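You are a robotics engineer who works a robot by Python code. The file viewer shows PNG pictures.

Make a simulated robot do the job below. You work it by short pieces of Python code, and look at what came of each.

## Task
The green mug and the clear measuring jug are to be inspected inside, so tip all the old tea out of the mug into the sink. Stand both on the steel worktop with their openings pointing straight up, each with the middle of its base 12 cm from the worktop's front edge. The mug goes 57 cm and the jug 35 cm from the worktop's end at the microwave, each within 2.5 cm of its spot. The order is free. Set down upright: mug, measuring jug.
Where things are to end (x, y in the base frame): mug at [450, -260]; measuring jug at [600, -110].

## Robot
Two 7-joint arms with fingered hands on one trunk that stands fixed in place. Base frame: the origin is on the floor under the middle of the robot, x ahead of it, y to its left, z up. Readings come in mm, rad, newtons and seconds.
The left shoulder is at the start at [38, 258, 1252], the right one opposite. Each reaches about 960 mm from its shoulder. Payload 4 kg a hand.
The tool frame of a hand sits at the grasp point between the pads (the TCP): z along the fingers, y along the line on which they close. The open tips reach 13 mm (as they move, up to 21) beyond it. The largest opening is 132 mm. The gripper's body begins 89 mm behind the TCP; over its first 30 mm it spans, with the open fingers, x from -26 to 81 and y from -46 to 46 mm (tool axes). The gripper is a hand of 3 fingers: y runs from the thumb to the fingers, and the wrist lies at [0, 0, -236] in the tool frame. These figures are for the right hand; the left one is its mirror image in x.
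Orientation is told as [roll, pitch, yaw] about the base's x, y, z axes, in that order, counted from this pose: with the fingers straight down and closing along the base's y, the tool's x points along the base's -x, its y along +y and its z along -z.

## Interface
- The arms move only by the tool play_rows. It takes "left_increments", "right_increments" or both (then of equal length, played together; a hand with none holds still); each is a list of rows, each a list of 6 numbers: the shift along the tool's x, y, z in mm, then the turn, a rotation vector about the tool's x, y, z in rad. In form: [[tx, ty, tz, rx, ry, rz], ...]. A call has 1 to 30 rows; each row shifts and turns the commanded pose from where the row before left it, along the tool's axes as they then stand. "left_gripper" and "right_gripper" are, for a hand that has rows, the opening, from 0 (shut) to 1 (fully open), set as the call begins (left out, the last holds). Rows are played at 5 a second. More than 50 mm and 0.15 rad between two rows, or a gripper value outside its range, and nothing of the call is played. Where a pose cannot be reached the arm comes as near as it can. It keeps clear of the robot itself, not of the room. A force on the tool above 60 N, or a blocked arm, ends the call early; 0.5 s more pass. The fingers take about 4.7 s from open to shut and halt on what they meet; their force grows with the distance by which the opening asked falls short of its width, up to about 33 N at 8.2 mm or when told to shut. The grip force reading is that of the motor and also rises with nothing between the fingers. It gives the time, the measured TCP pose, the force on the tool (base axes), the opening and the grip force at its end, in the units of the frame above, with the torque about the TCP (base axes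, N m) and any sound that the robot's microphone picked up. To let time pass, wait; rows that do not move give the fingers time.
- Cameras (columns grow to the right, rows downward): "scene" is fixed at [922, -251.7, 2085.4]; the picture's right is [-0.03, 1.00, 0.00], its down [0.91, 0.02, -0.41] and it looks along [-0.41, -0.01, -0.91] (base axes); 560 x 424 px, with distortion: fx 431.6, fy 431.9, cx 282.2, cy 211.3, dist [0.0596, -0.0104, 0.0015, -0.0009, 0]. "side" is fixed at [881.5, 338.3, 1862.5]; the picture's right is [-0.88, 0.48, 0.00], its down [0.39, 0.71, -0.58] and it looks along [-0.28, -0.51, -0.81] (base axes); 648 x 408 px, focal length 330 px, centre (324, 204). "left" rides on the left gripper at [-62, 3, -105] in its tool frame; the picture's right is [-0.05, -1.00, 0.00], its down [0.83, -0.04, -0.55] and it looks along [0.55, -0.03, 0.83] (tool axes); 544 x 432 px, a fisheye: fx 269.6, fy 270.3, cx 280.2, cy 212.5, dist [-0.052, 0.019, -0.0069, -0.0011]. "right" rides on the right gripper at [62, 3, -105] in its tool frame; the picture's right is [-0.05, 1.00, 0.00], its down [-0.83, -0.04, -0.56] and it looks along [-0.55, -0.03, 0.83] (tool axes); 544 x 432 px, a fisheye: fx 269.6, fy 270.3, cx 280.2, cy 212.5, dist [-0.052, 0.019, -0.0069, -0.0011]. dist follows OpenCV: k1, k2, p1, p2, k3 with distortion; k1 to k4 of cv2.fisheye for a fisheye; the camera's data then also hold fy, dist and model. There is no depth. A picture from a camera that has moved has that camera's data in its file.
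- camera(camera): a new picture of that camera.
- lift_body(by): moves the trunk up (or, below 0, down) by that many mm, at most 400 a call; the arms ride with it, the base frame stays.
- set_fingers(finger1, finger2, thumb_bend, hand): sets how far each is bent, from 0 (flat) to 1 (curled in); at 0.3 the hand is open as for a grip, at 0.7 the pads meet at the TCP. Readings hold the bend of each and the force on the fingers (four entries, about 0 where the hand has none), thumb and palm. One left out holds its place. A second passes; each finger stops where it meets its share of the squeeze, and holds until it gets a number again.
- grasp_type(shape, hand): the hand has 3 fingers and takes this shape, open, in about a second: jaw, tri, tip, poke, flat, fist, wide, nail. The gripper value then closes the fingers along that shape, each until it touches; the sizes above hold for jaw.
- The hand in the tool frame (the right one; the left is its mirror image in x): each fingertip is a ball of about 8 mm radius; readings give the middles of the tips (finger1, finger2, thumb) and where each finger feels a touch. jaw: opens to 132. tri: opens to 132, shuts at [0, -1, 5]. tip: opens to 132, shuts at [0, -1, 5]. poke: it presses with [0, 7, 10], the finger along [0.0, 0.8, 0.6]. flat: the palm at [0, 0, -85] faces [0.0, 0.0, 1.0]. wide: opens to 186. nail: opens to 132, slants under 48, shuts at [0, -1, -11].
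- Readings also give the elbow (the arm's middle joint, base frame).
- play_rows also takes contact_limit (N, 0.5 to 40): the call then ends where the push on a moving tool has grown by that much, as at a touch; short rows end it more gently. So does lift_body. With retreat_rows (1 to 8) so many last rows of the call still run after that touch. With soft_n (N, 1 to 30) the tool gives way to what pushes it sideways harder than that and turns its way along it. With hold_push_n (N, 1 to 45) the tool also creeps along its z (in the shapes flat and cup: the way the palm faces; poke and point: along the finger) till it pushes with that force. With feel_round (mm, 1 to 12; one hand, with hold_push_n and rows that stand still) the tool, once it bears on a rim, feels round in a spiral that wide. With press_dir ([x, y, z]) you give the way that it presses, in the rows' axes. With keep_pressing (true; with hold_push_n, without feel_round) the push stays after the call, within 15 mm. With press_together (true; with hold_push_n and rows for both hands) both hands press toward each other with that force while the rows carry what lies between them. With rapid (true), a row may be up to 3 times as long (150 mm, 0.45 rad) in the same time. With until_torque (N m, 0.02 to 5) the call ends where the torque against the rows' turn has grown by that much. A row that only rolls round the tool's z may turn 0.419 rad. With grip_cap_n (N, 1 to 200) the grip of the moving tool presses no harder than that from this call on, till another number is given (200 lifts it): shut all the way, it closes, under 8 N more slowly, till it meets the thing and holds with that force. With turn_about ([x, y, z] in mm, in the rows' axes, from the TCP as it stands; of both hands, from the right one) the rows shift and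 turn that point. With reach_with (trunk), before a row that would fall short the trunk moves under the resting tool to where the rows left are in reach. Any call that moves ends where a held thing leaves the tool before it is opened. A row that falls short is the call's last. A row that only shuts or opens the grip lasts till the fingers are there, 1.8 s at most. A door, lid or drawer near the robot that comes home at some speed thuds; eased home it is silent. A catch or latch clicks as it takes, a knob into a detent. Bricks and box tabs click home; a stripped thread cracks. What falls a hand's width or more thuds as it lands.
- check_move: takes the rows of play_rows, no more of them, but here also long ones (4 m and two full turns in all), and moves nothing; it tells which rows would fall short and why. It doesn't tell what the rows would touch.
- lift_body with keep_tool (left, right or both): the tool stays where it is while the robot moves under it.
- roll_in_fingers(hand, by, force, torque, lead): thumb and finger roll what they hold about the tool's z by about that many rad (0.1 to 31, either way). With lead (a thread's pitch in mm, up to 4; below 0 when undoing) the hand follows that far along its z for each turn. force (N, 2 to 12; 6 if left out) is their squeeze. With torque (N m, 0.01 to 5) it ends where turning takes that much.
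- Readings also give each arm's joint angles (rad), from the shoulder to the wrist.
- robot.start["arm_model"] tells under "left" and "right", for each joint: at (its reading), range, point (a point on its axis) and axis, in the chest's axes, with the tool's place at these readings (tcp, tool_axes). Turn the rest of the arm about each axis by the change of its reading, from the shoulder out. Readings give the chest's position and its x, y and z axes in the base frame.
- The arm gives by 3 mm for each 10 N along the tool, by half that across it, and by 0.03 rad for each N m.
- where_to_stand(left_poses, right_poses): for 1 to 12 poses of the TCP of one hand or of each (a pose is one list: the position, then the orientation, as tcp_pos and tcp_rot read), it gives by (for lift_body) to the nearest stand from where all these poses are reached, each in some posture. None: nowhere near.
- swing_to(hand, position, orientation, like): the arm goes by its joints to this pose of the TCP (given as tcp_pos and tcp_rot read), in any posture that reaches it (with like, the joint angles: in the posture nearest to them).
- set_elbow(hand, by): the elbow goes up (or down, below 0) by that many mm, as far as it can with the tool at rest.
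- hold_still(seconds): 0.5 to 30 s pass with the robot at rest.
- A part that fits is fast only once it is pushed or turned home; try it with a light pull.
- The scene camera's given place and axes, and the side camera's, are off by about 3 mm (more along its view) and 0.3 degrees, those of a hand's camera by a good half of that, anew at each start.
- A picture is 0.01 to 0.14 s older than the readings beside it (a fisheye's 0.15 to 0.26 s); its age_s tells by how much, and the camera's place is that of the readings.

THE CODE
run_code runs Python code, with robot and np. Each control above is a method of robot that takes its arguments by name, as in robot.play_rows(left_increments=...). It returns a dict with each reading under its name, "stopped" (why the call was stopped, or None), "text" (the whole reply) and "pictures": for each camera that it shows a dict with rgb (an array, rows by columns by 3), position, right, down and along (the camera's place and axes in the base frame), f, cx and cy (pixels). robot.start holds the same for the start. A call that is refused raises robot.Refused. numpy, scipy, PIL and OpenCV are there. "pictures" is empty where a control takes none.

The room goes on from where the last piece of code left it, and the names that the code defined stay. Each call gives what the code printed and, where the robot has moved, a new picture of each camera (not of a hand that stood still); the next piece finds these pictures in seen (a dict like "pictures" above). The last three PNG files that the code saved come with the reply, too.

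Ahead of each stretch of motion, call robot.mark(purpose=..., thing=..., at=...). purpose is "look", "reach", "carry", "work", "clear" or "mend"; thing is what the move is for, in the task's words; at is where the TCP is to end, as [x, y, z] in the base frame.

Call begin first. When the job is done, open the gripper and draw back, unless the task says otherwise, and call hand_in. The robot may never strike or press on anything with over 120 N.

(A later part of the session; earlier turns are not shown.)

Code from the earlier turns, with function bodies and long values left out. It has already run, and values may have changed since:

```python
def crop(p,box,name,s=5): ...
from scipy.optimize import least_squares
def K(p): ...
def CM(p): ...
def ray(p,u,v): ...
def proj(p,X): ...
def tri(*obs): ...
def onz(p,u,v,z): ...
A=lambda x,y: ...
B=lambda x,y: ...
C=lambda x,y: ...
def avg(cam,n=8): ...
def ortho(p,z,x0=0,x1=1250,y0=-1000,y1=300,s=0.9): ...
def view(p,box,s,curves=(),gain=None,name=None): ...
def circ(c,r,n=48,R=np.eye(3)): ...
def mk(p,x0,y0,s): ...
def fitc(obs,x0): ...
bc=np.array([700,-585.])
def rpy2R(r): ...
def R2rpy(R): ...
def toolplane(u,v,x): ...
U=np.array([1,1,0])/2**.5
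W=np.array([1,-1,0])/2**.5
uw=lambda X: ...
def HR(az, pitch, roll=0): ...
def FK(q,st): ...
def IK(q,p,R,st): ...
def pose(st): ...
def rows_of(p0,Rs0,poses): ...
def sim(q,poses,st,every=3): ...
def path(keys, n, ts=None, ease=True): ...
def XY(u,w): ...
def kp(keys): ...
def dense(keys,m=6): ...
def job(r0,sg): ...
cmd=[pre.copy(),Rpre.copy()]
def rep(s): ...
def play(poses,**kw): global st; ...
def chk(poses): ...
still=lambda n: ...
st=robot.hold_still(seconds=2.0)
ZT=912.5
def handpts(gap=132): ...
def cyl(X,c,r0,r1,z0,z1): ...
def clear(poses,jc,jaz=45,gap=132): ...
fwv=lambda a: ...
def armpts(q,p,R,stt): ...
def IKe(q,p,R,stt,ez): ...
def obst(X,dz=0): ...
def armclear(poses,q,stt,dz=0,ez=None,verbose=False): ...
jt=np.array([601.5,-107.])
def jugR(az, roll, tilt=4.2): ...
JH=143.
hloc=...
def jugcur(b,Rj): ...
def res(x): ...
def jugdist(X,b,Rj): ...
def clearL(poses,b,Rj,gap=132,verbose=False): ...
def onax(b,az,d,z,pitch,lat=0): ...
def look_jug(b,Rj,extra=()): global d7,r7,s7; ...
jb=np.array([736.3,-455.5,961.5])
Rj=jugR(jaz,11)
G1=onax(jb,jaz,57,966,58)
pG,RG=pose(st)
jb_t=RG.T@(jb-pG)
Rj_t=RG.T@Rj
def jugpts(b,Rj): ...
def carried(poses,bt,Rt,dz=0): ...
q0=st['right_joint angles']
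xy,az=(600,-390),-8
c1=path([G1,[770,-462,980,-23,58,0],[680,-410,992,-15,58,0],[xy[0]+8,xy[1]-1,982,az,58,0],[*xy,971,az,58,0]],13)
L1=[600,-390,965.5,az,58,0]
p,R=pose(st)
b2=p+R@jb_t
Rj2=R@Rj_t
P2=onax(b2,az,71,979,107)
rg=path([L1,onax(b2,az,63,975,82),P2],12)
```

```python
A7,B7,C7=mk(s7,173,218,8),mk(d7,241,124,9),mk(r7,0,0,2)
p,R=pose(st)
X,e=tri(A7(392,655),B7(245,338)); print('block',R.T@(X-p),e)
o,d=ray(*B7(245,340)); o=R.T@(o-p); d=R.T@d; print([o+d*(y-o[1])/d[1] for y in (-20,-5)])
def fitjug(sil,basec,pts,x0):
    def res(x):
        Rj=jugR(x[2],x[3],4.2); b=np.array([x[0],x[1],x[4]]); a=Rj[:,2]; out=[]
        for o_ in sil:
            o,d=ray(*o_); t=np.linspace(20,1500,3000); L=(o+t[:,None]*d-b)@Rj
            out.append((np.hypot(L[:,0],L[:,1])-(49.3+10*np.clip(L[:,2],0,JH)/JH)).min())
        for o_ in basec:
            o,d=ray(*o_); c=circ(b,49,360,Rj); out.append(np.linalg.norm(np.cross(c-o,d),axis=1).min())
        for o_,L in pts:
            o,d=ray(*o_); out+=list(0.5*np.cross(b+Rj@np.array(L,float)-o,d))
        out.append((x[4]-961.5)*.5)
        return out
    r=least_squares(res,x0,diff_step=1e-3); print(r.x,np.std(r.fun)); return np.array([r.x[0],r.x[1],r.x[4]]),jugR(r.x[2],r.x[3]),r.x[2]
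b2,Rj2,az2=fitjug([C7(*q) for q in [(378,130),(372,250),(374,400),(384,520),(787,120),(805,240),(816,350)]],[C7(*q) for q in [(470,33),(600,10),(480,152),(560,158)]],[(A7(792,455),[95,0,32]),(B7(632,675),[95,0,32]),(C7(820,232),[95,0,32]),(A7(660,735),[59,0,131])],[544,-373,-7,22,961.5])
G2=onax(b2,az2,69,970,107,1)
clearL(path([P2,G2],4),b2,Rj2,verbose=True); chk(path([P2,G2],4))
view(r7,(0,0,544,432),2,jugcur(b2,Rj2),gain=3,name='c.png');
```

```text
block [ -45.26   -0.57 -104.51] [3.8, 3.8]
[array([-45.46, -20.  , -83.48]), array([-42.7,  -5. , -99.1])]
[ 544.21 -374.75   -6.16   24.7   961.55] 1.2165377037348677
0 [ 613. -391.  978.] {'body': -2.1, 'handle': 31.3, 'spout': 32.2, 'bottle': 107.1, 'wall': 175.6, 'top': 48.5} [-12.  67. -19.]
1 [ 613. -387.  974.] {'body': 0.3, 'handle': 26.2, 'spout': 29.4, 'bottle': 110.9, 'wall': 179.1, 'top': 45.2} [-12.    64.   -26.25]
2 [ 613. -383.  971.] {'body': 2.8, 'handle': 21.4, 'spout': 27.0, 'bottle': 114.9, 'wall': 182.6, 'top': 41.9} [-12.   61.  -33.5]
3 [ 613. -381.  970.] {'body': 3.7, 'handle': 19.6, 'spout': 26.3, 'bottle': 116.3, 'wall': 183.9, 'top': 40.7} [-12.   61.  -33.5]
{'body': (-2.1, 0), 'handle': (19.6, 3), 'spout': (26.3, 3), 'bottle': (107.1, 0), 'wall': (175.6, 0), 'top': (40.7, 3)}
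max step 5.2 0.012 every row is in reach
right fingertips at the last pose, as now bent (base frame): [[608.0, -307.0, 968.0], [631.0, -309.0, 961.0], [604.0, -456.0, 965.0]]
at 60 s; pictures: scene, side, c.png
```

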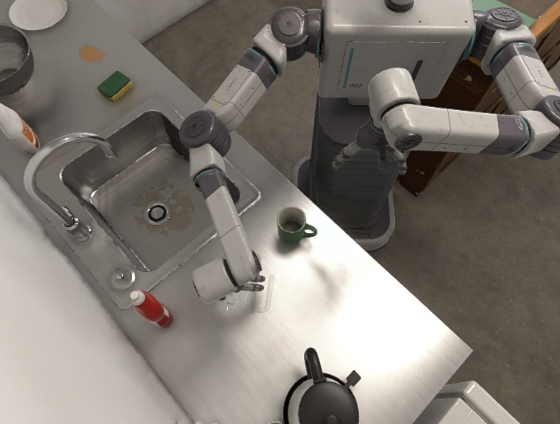

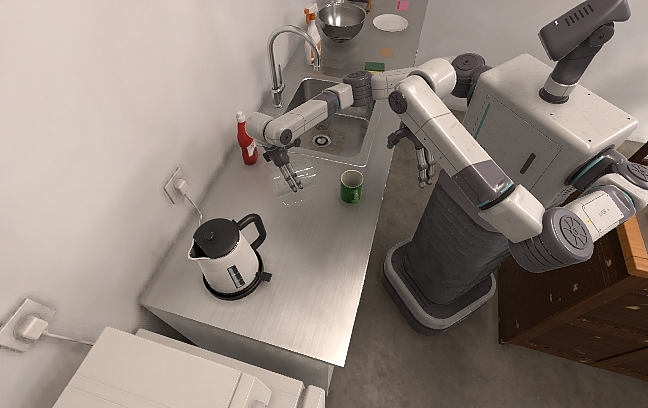

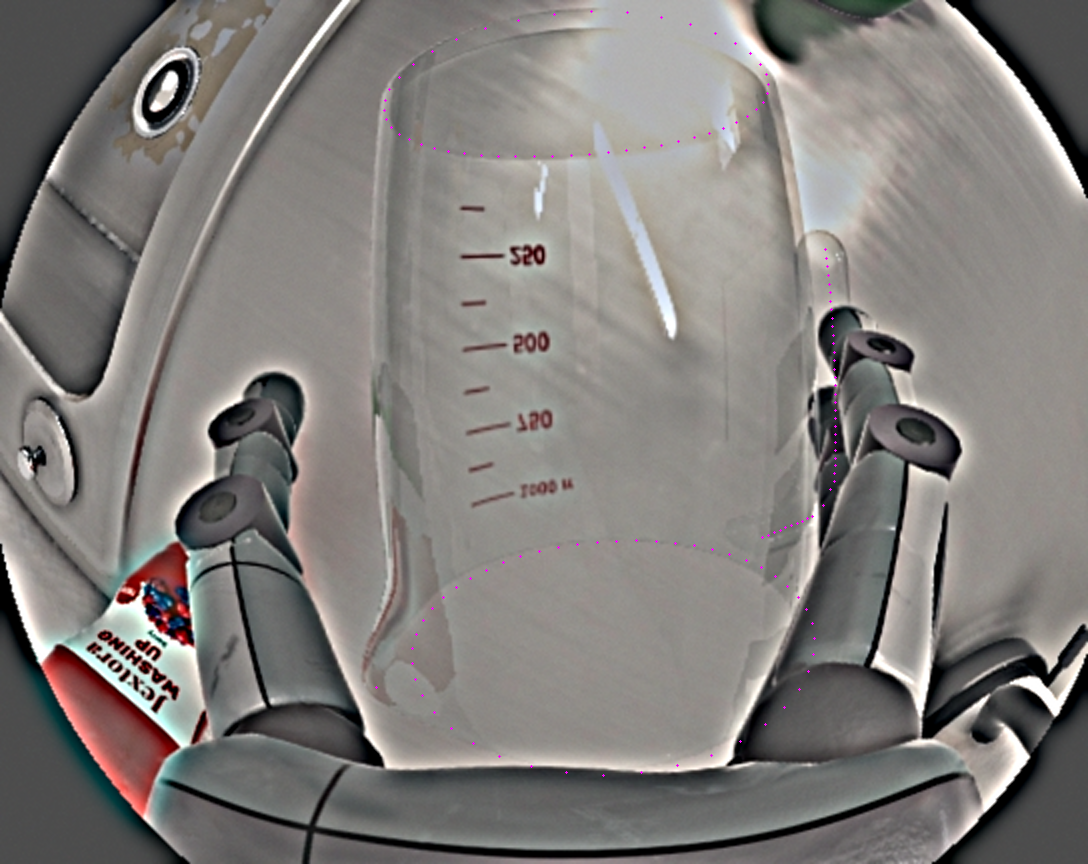

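```python
G2=onax(b2,az2,68,971,107,1)
robot.mark(purpose='mend',thing='clear measuring jug',at=[float(x) for x in G2[:3]])
play(path([P2,G2],4),contact_limit=3)
if not st['stopped'] and max(st['right_finger forces'])<1:
    play(still(2),right_gripper=0.0,grip_cap_n=18)
look_jug(b2,Rj2)
```

```text
t 60.7 stopped None pos [ 613.2 -382.3  970.1] err [ 1.3 -1.2 -0.9] [0.001, 0.002, 0.0]
   contact_force [-0.4, 0.3, 0.1]
   torque [0.01, 0.0, 0.03]
   finger_gap 131.0
   finger_force 0.0
   finger forces [0.0, 0.0, 0.0, 0.1, 0.0, 0.0]
   fingertips [[12.2, 74.2, 5.7], [-11.9, 74.3, 5.4], [0.8, -74.3, 3.7]]
   joint angles [1.367, 0.742, -1.199, 1.25, 1.48, -1.909, -0.97]
   elbow [304.5, -464.4, 1183.8]
   right_bend: [0.3, 0.3, 0.31]
   right joints allow a turn about the tool's z of: [4.014, -1.92]
   chest position: [4.3, -1.0, 1254.2]
t 62.8 stopped None pos [ 613.1 -382.3  970.2] err [ 1.2 -1.2 -0.8] [0.006, 0.002, 0.001]
   contact_force [-0.3, -0.5, -0.2]
   torque [0.11, -0.04, 0.0]
   finger_gap 107.3
   finger_force 18.4
   finger forces [8.6, 10.3, 0.0, 0.1, 18.7, 0.0]
   fingertips [[11.3, 60.9, 5.7], [-12.1, 63.0, 5.6], [-0.5, -59.8, 4.2]]
   joint angles [1.365, 0.744, -1.197, 1.25, 1.482, -1.909, -0.972]
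   elbow [304.5, -464.4, 1183.8]
   right_mean force: [-0.01, -0.11, 0.28]
   right_bend: [0.38, 0.37, 0.38]
   right_touch: [[10.5, 54.8, 5.5], [-12.4, 57.1, 6.7], [-0.7, -56.0, -16.7]]
   right joints allow a turn about the tool's z of: [4.014, -1.92]
   chest position: [4.2, -1.0, 1254.2]
[(176, 219, 296, 339), (242, 127, 342, 227)]
at 63 s; pictures: scene, right, side, a.png, b.png, c.png
```

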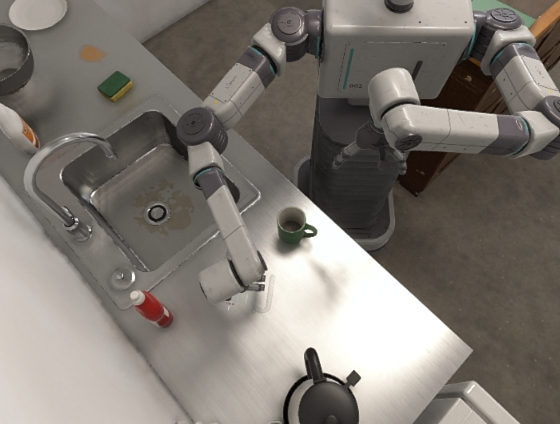

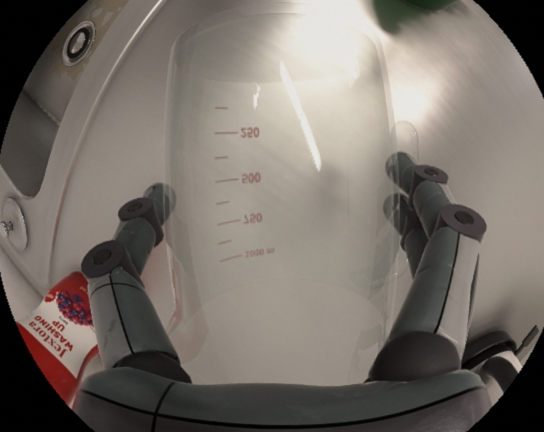

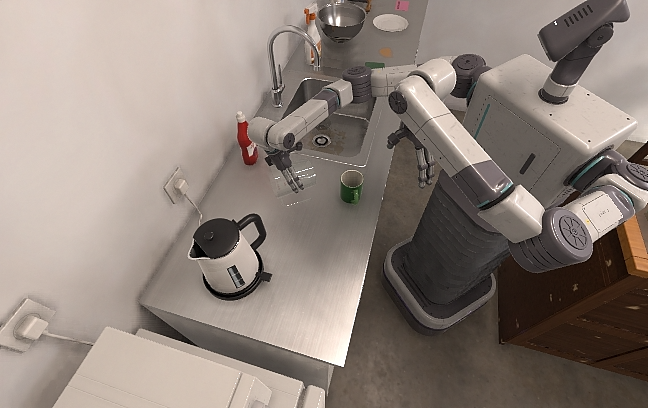

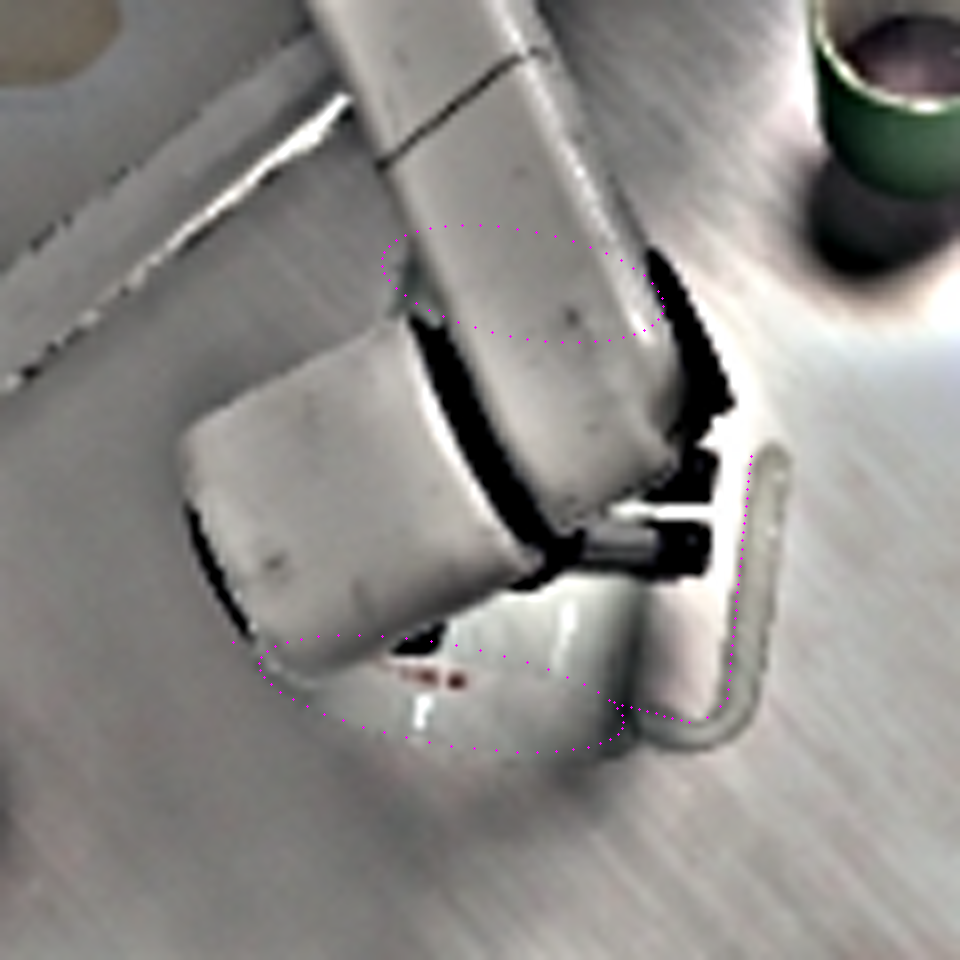

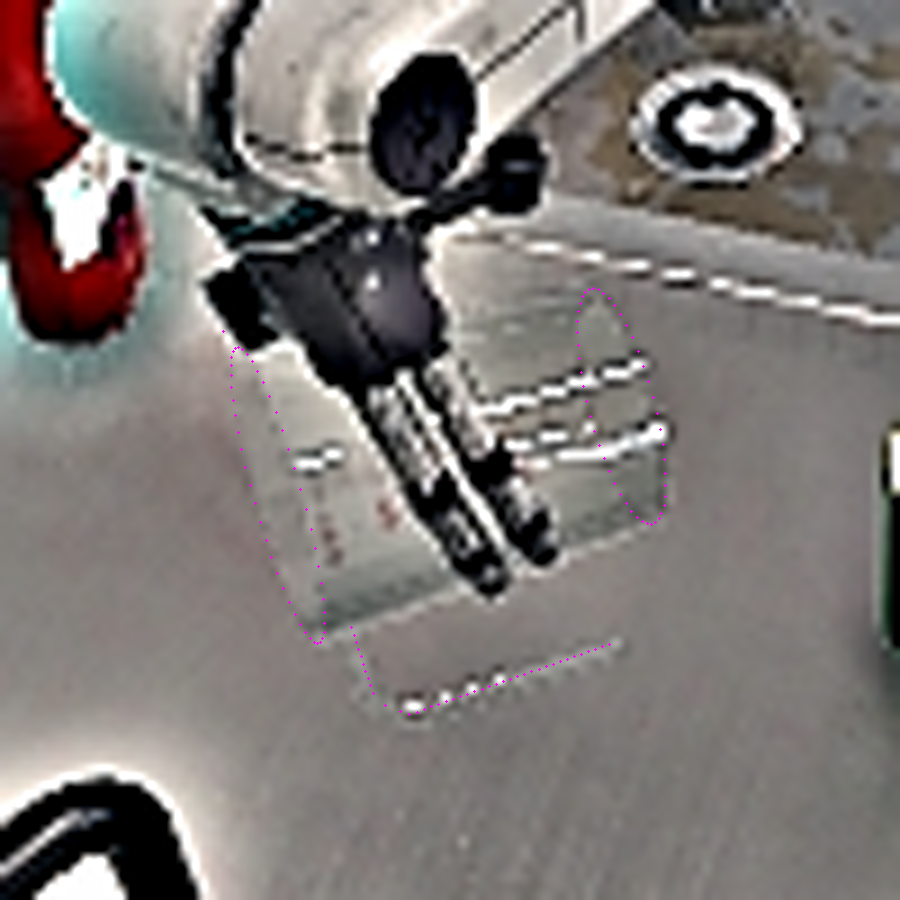

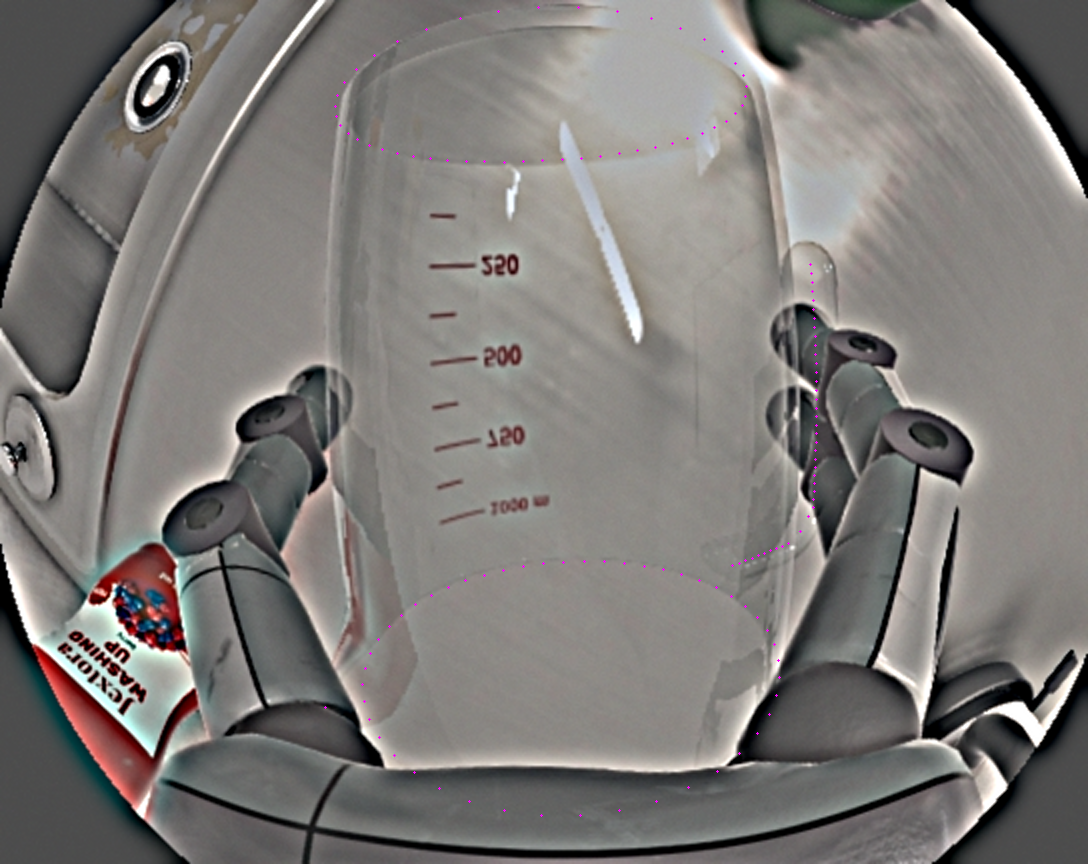

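```python
pG,RG=pose(st); jb_t=RG.T@(b2-pG); Rj_t=RG.T@Rj2; print(jb_t,Rj_t[:,2]); r_grip=r7
robot.mark(purpose='carry',thing='clear measuring jug',at=[598,-107,982])
st=robot.lift_body(by=125); cmd[0]=cmd[0]+[0,0,125]; rep(st); print(st['left_tcp_pos'],st['chest axes'])
p,R=pose(st); r8=avg('right',3); view(r8,(0,0,544,432),2,jugcur(p+R@jb_t,R@Rj_t),gain=3,name='c.png');
```

```text
[63.68  0.12 28.68] [-0.93 -0.   -0.36]
t 64.9 stopped None pos [ 612.7 -382.4 1092.9] err [ 0.8 -1.3 -3.1] [-0.002, -0.0, 0.0]
   contact_force [-0.2, -0.3, -1.4]
   torque [-0.02, -0.02, -0.01]
   finger_gap 106.7
   finger_force 17.4
   finger forces [9.2, 9.4, 0.1, 0.1, 18.9, 0.0]
   fingertips [[11.5, 59.3, 3.9], [-12.6, 61.9, 5.2], [0.0, -61.5, 2.8]]
   joint angles [1.175, 0.567, -0.916, 1.056, 1.192, -2.012, -1.093]
   elbow [297.8, -419.4, 1284.2]
   right_bend: [0.38, 0.37, 0.38]
   right_touch: [[10.8, 54.3, 6.7], [-11.7, 57.2, 6.1], [-0.8, -55.8, -15.3]]
   chest position: [-20.6, -2.8, 1382.3]
[410.1, -69.6, 1348.5] [[0.9999, 0.0, -0.0131], [0.0, 1.0, 0.0014], [0.0131, -0.0014, 0.9999]]
at 65 s; pictures: scene, right, left, side, c.png
```

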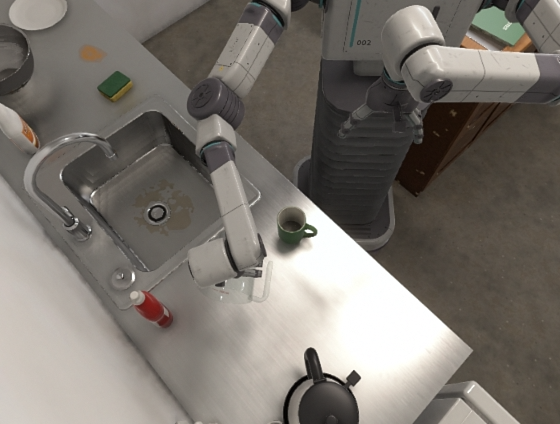

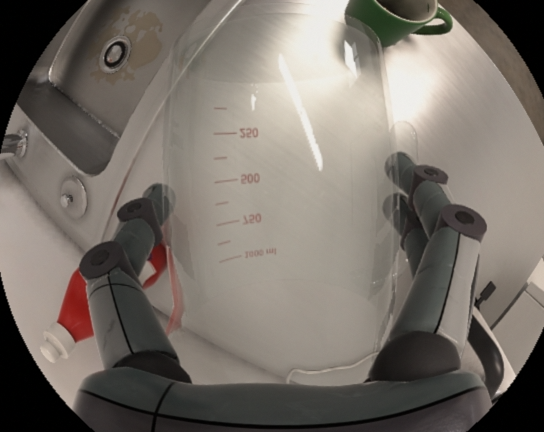

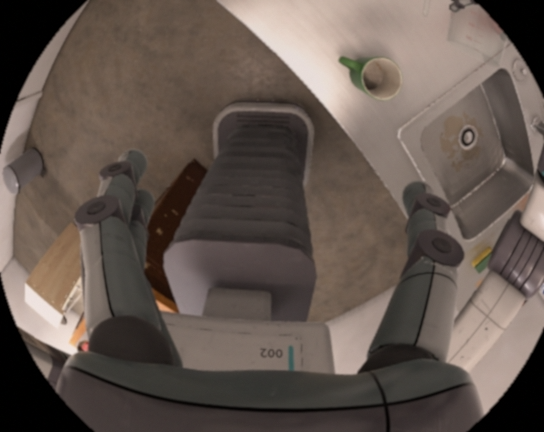

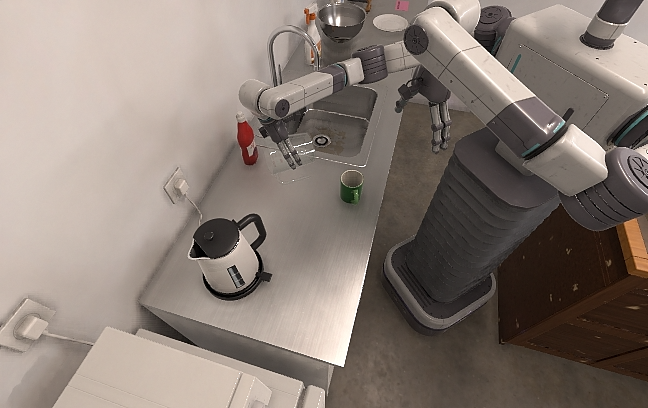

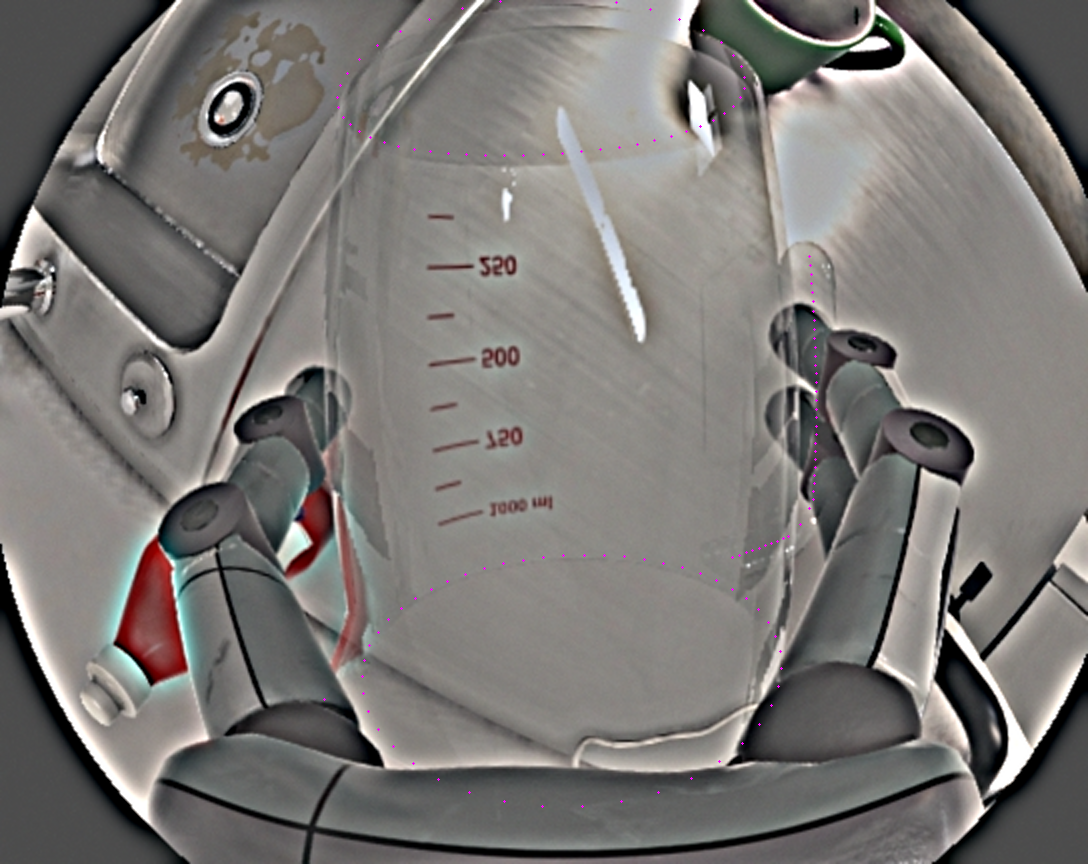

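```python
_obst=obst
def obst(X,dz=0): return _obst(X,dz+123)
p,R=pose(st); K2=[611.9,-381.5,1094,az2,107,0]; cmd[0],cmd[1]=kp([K2])[0]
pf=np.degrees(np.arctan2(-Rj_t[2,2],-Rj_t[0,2])); azf=-12
Rf=HR(azf,pf); pT=np.array([*jt,ZT])-Rf@jb_t; print(pf,pT,Rf@Rj_t[:,2])
JH_=[pT[0],pT[1],pT[2]+14,azf,pf,0]
c2=path([K2,[612,-290,1100,-8,76,0],[606,-185,1090,-10,44,0],[598,-117,1050,azf,24,0],JH_],26,ts=[0,1,2,2.9,3.6])
carried(c2,jb_t,Rj_t)
armclear(c2,st['right_joint angles'],st,0,None,True)
for ez in (1050,1250): armclear(c2[8:],st['right_joint angles'],st,0,ez)
chk(c2)
```

```text
21.331926609598096 [ 598.   -106.38  982.25] [-0. -0.  1.]
jug: {'mug': (64.4, 12), 'top': (14.0, 25), 'left': (211.6, 14), 'bottle': (102.1, 0), 'wall': (202.0, 0), 'kettle': (77.0, 10)}
0 [ 612. -378. 1094.] {'mug': 145, 'top': 165, 'left': 188} [ 1.16  0.58 -0.91  1.08  1.19 -2.   -1.08] 0.0 [ 296. -422. 1279.]
1 [ 612. -375. 1095.] {'mug': 144, 'top': 166, 'left': 186} [ 1.15  0.59 -0.9   1.12  1.19 -1.99 -1.06] 0.0 [ 293. -426. 1276.]
2 [ 612. -370. 1096.] {'mug': 143, 'top': 167, 'left': 183} [ 1.13  0.61 -0.89  1.18  1.18 -1.97 -1.03] 0.0 [ 288. -431. 1273.]
3 [ 612. -364. 1096.] {'mug': 142, 'top': 168, 'left': 177} [ 1.11  0.62 -0.88  1.24  1.18 -1.95 -1.  ] 0.0 [ 283. -437. 1268.]
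4 [ 612. -356. 1097.] {'mug': 140, 'top': 170, 'left': 169} [ 1.08  0.65 -0.87  1.32  1.16 -1.93 -0.96] 0.0 [ 276. -443. 1263.]
5 [ 612. -346. 1098.] {'mug': 139, 'top': 171, 'left': 157} [ 1.05  0.67 -0.86  1.41  1.14 -1.89 -0.91] 0.0 [ 268. -450. 1257.]
6 [ 612. -333. 1099.] {'mug': 138, 'top': 173, 'left': 139} [ 1.01  0.69 -0.85  1.5   1.11 -1.84 -0.86] 0.0 [ 259. -457. 1251.]
7 [ 612. -318. 1100.] {'mug': 138, 'top': 173, 'left': 115} [ 0.97  0.72 -0.85  1.61  1.06 -1.79 -0.79] 0.0 [ 250. -464. 1244.]
8 [ 612. -300. 1100.] {'mug': 139, 'top': 172, 'left': 84} [ 0.93  0.74 -0.86  1.71  0.98 -1.72 -0.72] 0.0 [ 241. -469. 1236.]
9 [ 612. -280. 1100.] {'mug': 142, 'top': 171, 'left': 48} [ 0.88  0.75 -0.88  1.81  0.87 -1.65 -0.64] 0.0 [ 232. -472. 1228.]
10 [ 611. -256. 1099.] {'mug': 140, 'top': 168, 'left': 18} [ 0.84  0.75 -0.92  1.9   0.73 -1.58 -0.55] 0.0 [ 224. -472. 1218.]
11 [ 609. -230. 1096.] {'mug': 123, 'top': 165, 'left': 13} [ 0.79  0.74 -0.98  1.97  0.54 -1.52 -0.45] 0.0 [ 218. -469. 1206.]
12 [ 608. -204. 1093.] {'mug': 108, 'top': 161, 'left': -5} [ 0.76  0.72 -1.05  2.    0.34 -1.48 -0.36] 0.0 [ 214. -461. 1193.]
13 [ 606. -181. 1089.] {'mug': 97, 'top': 156, 'left': 17} [ 0.73  0.68 -1.12  1.99  0.15 -1.45 -0.27] 0.0 [ 212. -450. 1180.]
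14 [ 603. -159. 1082.] {'mug': 83, 'top': 149, 'left': 47} [ 0.7   0.64 -1.18  1.96 -0.04 -1.43 -0.19] 0.0 [ 210. -437. 1167.]
15 [ 601. -140. 1072.] {'mug': 73, 'top': 136, 'left': 82} [ 0.68  0.59 -1.25  1.91 -0.22 -1.41 -0.1 ] 0.0 [ 209. -423. 1155.]
16 [ 599. -125. 1061.] {'mug': 70, 'top': 115, 'left': 115} [ 0.66  0.55 -1.29  1.85 -0.34 -1.4  -0.04] 0.0 [ 208. -411. 1146.]
17 [ 598. -117. 1050.] {'mug': 69, 'top': 100, 'left': 135} [ 0.65  0.53 -1.32  1.8  -0.41 -1.39  0.01] 0.0 [ 207. -404. 1140.]
18 [ 598. -113. 1040.] {'mug': 69, 'top': 88, 'left': 148} [ 0.64  0.52 -1.34  1.77 -0.44 -1.38  0.04] 0.0 [ 205. -399. 1137.]
19 [ 598. -110. 1030.] {'mug': 64, 'top': 76, 'left': 160} [ 0.64  0.51 -1.35  1.73 -0.47 -1.36  0.06] 0.0 [ 204. -396. 1134.]
20 [ 598. -109. 1021.] {'mug': 58, 'top': 66, 'left': 171} [ 0.63  0.5  -1.36  1.71 -0.49 -1.35  0.09] 0.0 [ 203. -393. 1132.]
21 [ 598. -107. 1014.] {'mug': 54, 'top': 58, 'left': 179} [ 0.63  0.49 -1.37  1.68 -0.51 -1.34  0.1 ] 0.0 [ 202. -391. 1130.]
22 [ 598. -107. 1008.] {'mug': 51, 'top': 52, 'left': 185} [ 0.62  0.49 -1.37  1.67 -0.52 -1.33  0.12] 0.0 [ 202. -390. 1129.]
23 [ 598. -107. 1003.] {'mug': 49, 'top': 47, 'left': 190} [ 0.62  0.48 -1.38  1.65 -0.53 -1.33  0.13] 0.0 [ 201. -388. 1128.]
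24 [ 598. -106.  999.] {'mug': 47, 'top': 43, 'left': 194} [ 0.62  0.48 -1.38  1.64 -0.53 -1.32  0.13] 0.0 [ 201. -388. 1127.]
25 [ 598. -106.  996.] {'mug': 46, 'top': 40, 'left': 197} [ 0.62  0.48 -1.38  1.64 -0.54 -1.32  0.14] 0.0 [ 200. -387. 1126.]
dz 0 ez None {'mug': (46, 25), 'top': (40, 25), 'left': (-5, 12)} end elbow [ 200. -387. 1126.] [ 0.62  0.48 -1.38  1.64 -0.54 -1.32  0.14] 0.0
dz 0 ez 1050 {'mug': (46, 17), 'top': (40, 17), 'left': (-5, 4)} end elbow [  31. -185. 1050.] [-0.03 -0.18 -0.43  1.56 -1.14 -0.74 -0.49] 0.0
dz 0 ez 1250 {'mug': (46, 17), 'top': (40, 17), 'left': (-5, 4)} end elbow [ 301. -390. 1250.] [ 1.19  0.48 -2.08  1.71 -0.14 -1.46  0.59] 0.0
max step 26.3 0.139 every row is in reach
right fingertips at the last pose, as now bent (base frame): [[611.0, -48.0, 984.0], [620.0, -48.0, 1007.0], [589.0, -167.0, 996.0]]
at 65 s; pictures: scene, side
```

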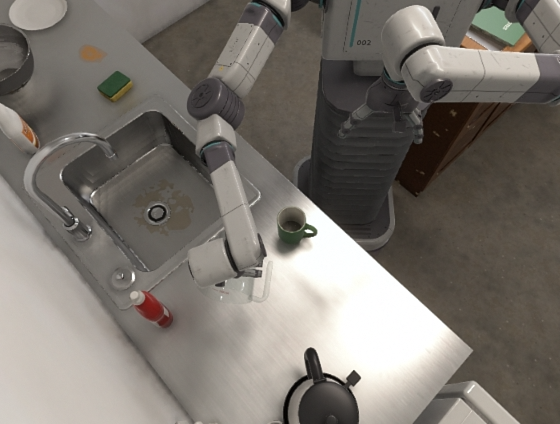

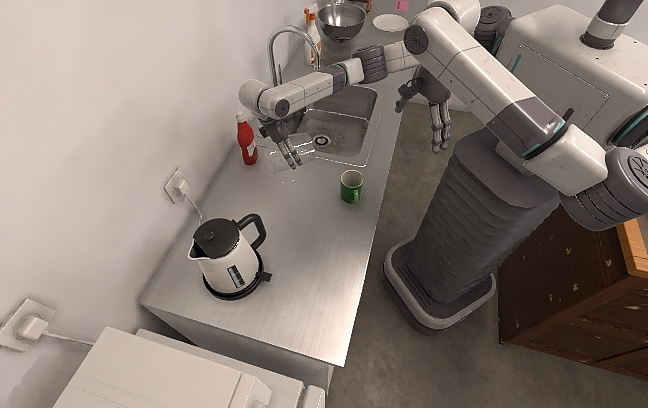

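```python
c2=path([K2,[612,-340,1085,-7,72,0],[608,-260,1080,-9,38,0],[602,-170,1075,-11,23,0],[598,-114,1045,azf,pf,0],JH_],30,ts=[0,1.1,2.2,3.0,3.7,4.3])
carried(c2,jb_t,Rj_t)
armclear(c2,st['right_joint angles'],st,0,None)
for ez in (1090,1250): armclear(c2[12:],st['right_joint angles'],st,0,ez)
chk(c2)
```

```text
jug: {'mug': (56.9, 14), 'top': (14.0, 29), 'left': (215.8, 17), 'bottle': (100.0, 0), 'wall': (200.5, 0), 'kettle': (86.3, 13)}
dz 0 ez None {'mug': (45, 17), 'top': (40, 29), 'left': (58, 14)} end elbow [ 175. -374. 1104.] [ 0.5   0.43 -1.23  1.62 -0.62 -1.27  0.05] 0.0
dz 0 ez 1090 {'mug': (45, 5), 'top': (40, 17), 'left': (53, 0)} end elbow [ 157. -361. 1090.] [ 0.42  0.39 -1.13  1.61 -0.68 -1.22 -0.01] 0.0
dz 0 ez 1250 {'mug': (45, 5), 'top': (40, 17), 'left': (58, 2)} end elbow [ 301. -390. 1250.] [ 1.19  0.48 -2.08  1.71 -0.14 -1.46  0.59] 0.0
max step 29.7 0.138 every row is in reach
right fingertips at the last pose, as now bent (base frame): [[611.0, -48.0, 984.0], [620.0, -48.0, 1007.0], [589.0, -167.0, 996.0]]
at 65 s; pictures: scene, side
```

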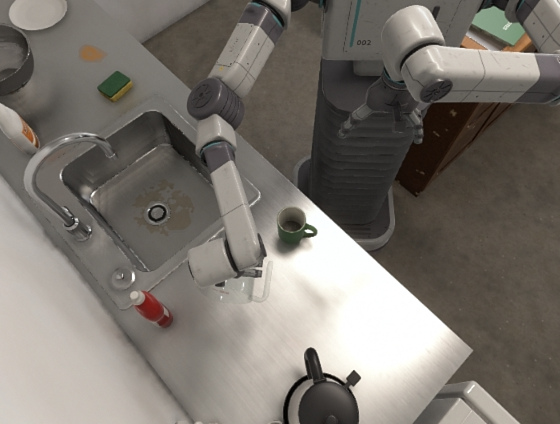

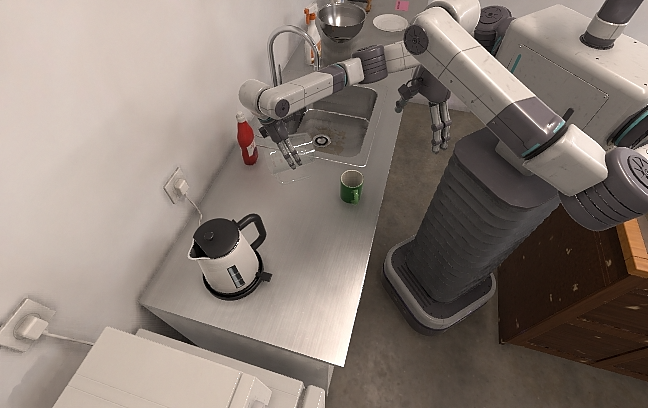

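```python
robot.mark(purpose='carry',thing='clear measuring jug',at=[598,-106.4,982])
play(c2)
p,R=pose(st); look_jug(p+R@jb_t,R@Rj_t); print(p+R@jb_t,R@Rj_t[:,2])
```

```text
t 71.3 stopped None pos [ 597.3 -106.2  997.1] err [-0.7  0.2  0.8] [-0.001, 0.004, 0.007]
   contact_force [-0.3, -0.1, -1.3]
   torque [0.01, -0.02, 0.02]
   finger_gap 106.7
   finger_force 18.0
   finger forces [9.4, 9.5, 0.0, 0.1, 19.0, 0.0]
   fingertips [[11.5, 59.3, 3.9], [-12.6, 61.9, 5.2], [0.0, -61.5, 2.8]]
   joint angles [0.585, 0.469, -1.339, 1.642, -0.553, -1.306, 0.105]
   elbow [188.6, -383.9, 1121.7]
   right_bend: [0.38, 0.37, 0.38]
   right_touch: [[10.6, 55.1, 6.4], [-11.8, 56.6, 5.5], [-0.6, -56.0, -16.1]]
   right joints allow a turn about the tool's z of: [3.316, -3.84]
   chest position: [-22.1, -1.7, 1380.7]
[(281, 213, 401, 333), (284, 179, 384, 279)]
[ 600.54 -106.87  927.34] [0. 0. 1.]
at 71 s; pictures: scene, right, side, a.png, b.png, c.png
```

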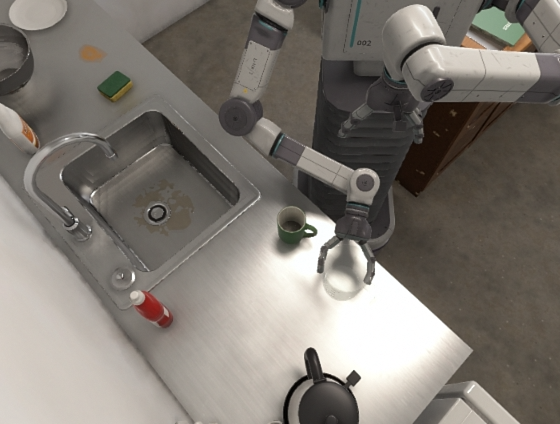

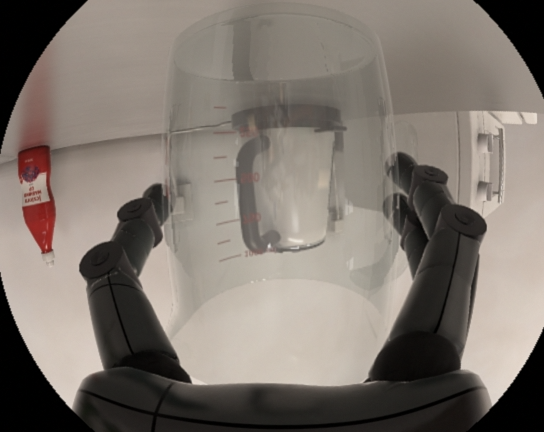

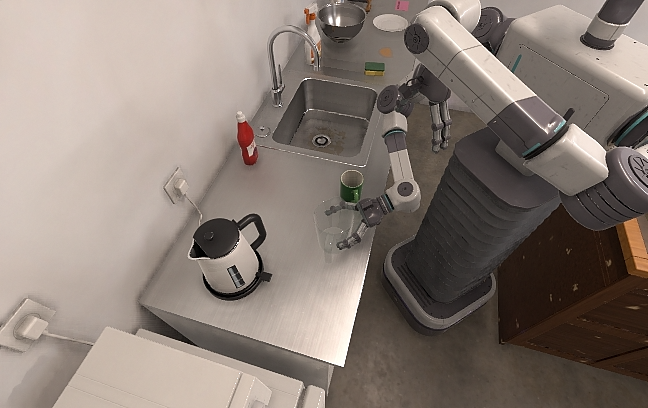

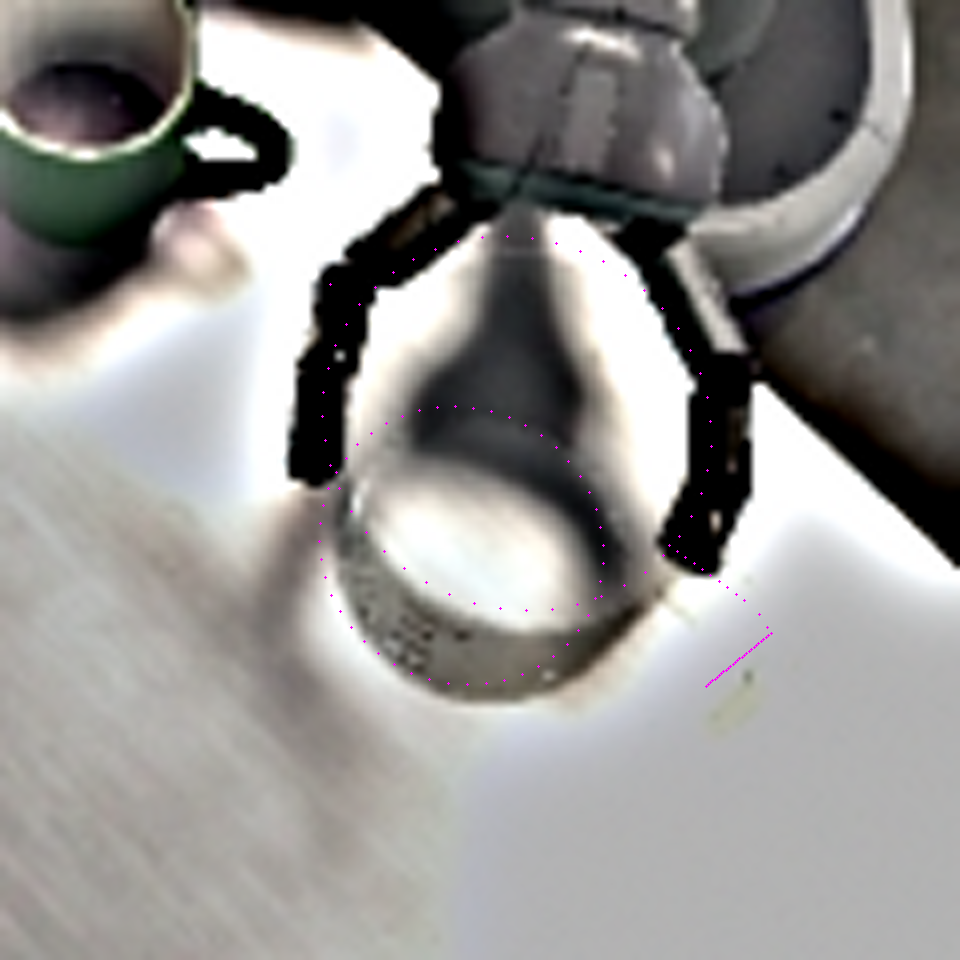

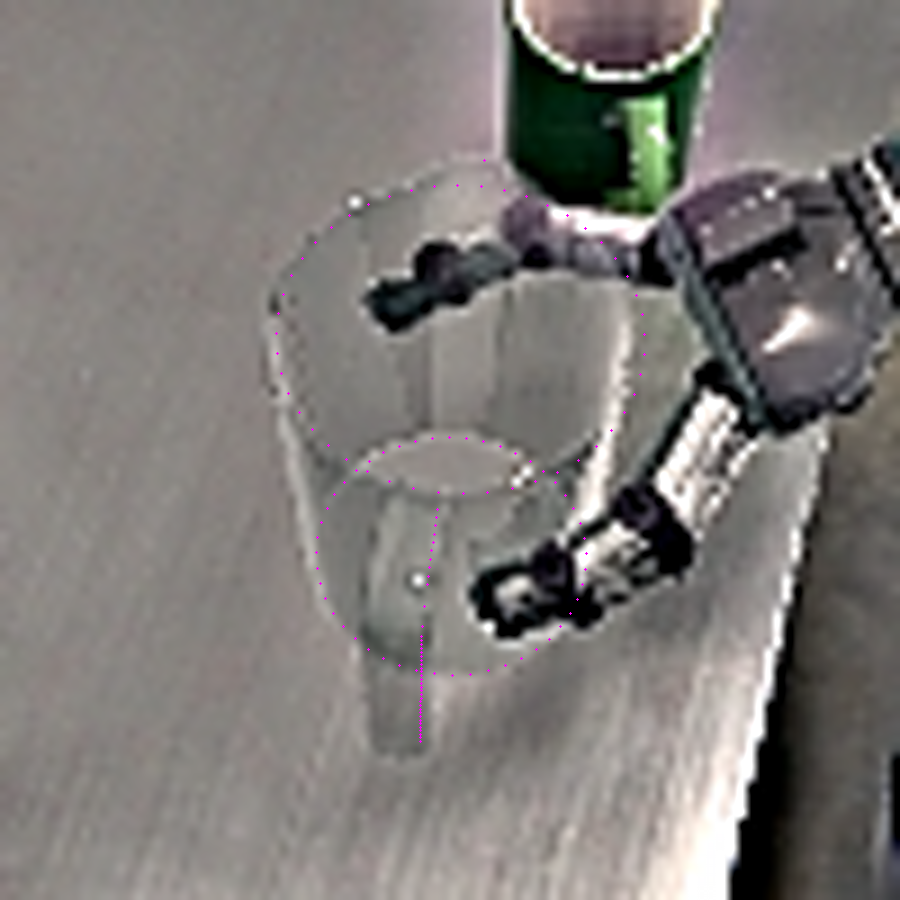

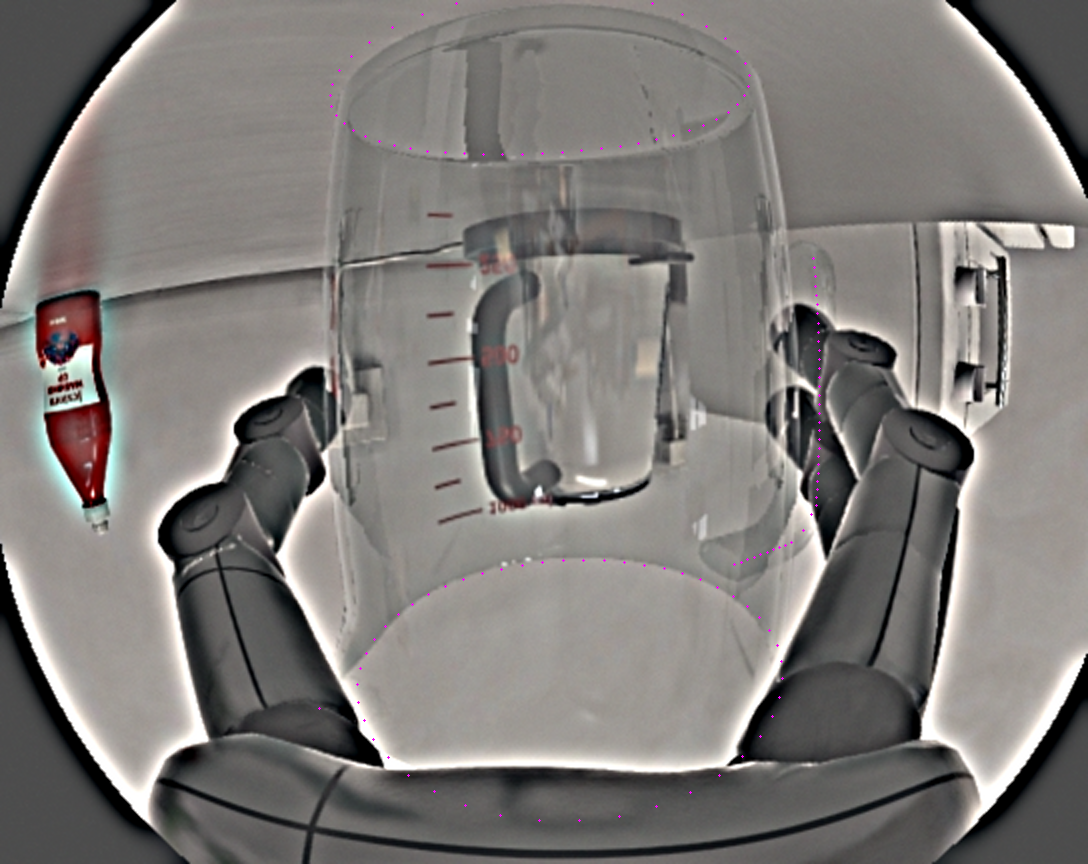

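```python
zs=[992,988,985.5,984,982.8,981.6,980.4,979.2,978,976.8]
play(kp([[pT[0]-min(2,1+i),pT[1]-min(1,.5+.5*i),z,azf,pf,0] for i,z in enumerate(zs)]),contact_limit=3)
```

```text
t 73.8 stopped stopped in row 10 (right hand): the force on the tool changed by as much as was asked; the commanded pose now lies on the row's line, as far along as the tool got pos [ 595.6 -108.1  982.7] err [0. 0. 0.] [0.0, 0.0, 0.0]
   contact_force [0.7, 0.4, 0.1]
   torque [-0.05, -0.03, -0.02]
   finger_gap 106.4
   finger_force 17.5
   finger forces [9.5, 9.6, 0.1, 0.1, 18.8, 0.0]
   fingertips [[11.5, 59.3, 3.9], [-12.6, 61.9, 5.2], [0.0, -61.5, 2.8]]
   joint angles [0.569, 0.468, -1.347, 1.613, -0.578, -1.29, 0.131]
   elbow [187.5, -381.7, 1117.4]
   right_bend: [0.38, 0.37, 0.38]
   right_touch: [[10.6, 55.0, 6.8], [-12.1, 56.7, 5.9], [-1.3, -55.5, -16.0]]
   right joints allow a turn about the tool's z of: [3.316, -4.014]
   chest position: [-22.2, -1.6, 1380.7]
   stopped in row 10 (right hand): the force on the tool changed by as much as was asked; the commanded pose now lies on the row's line, as far along as the tool got
at 74 s; pictures: scene, right, side
```

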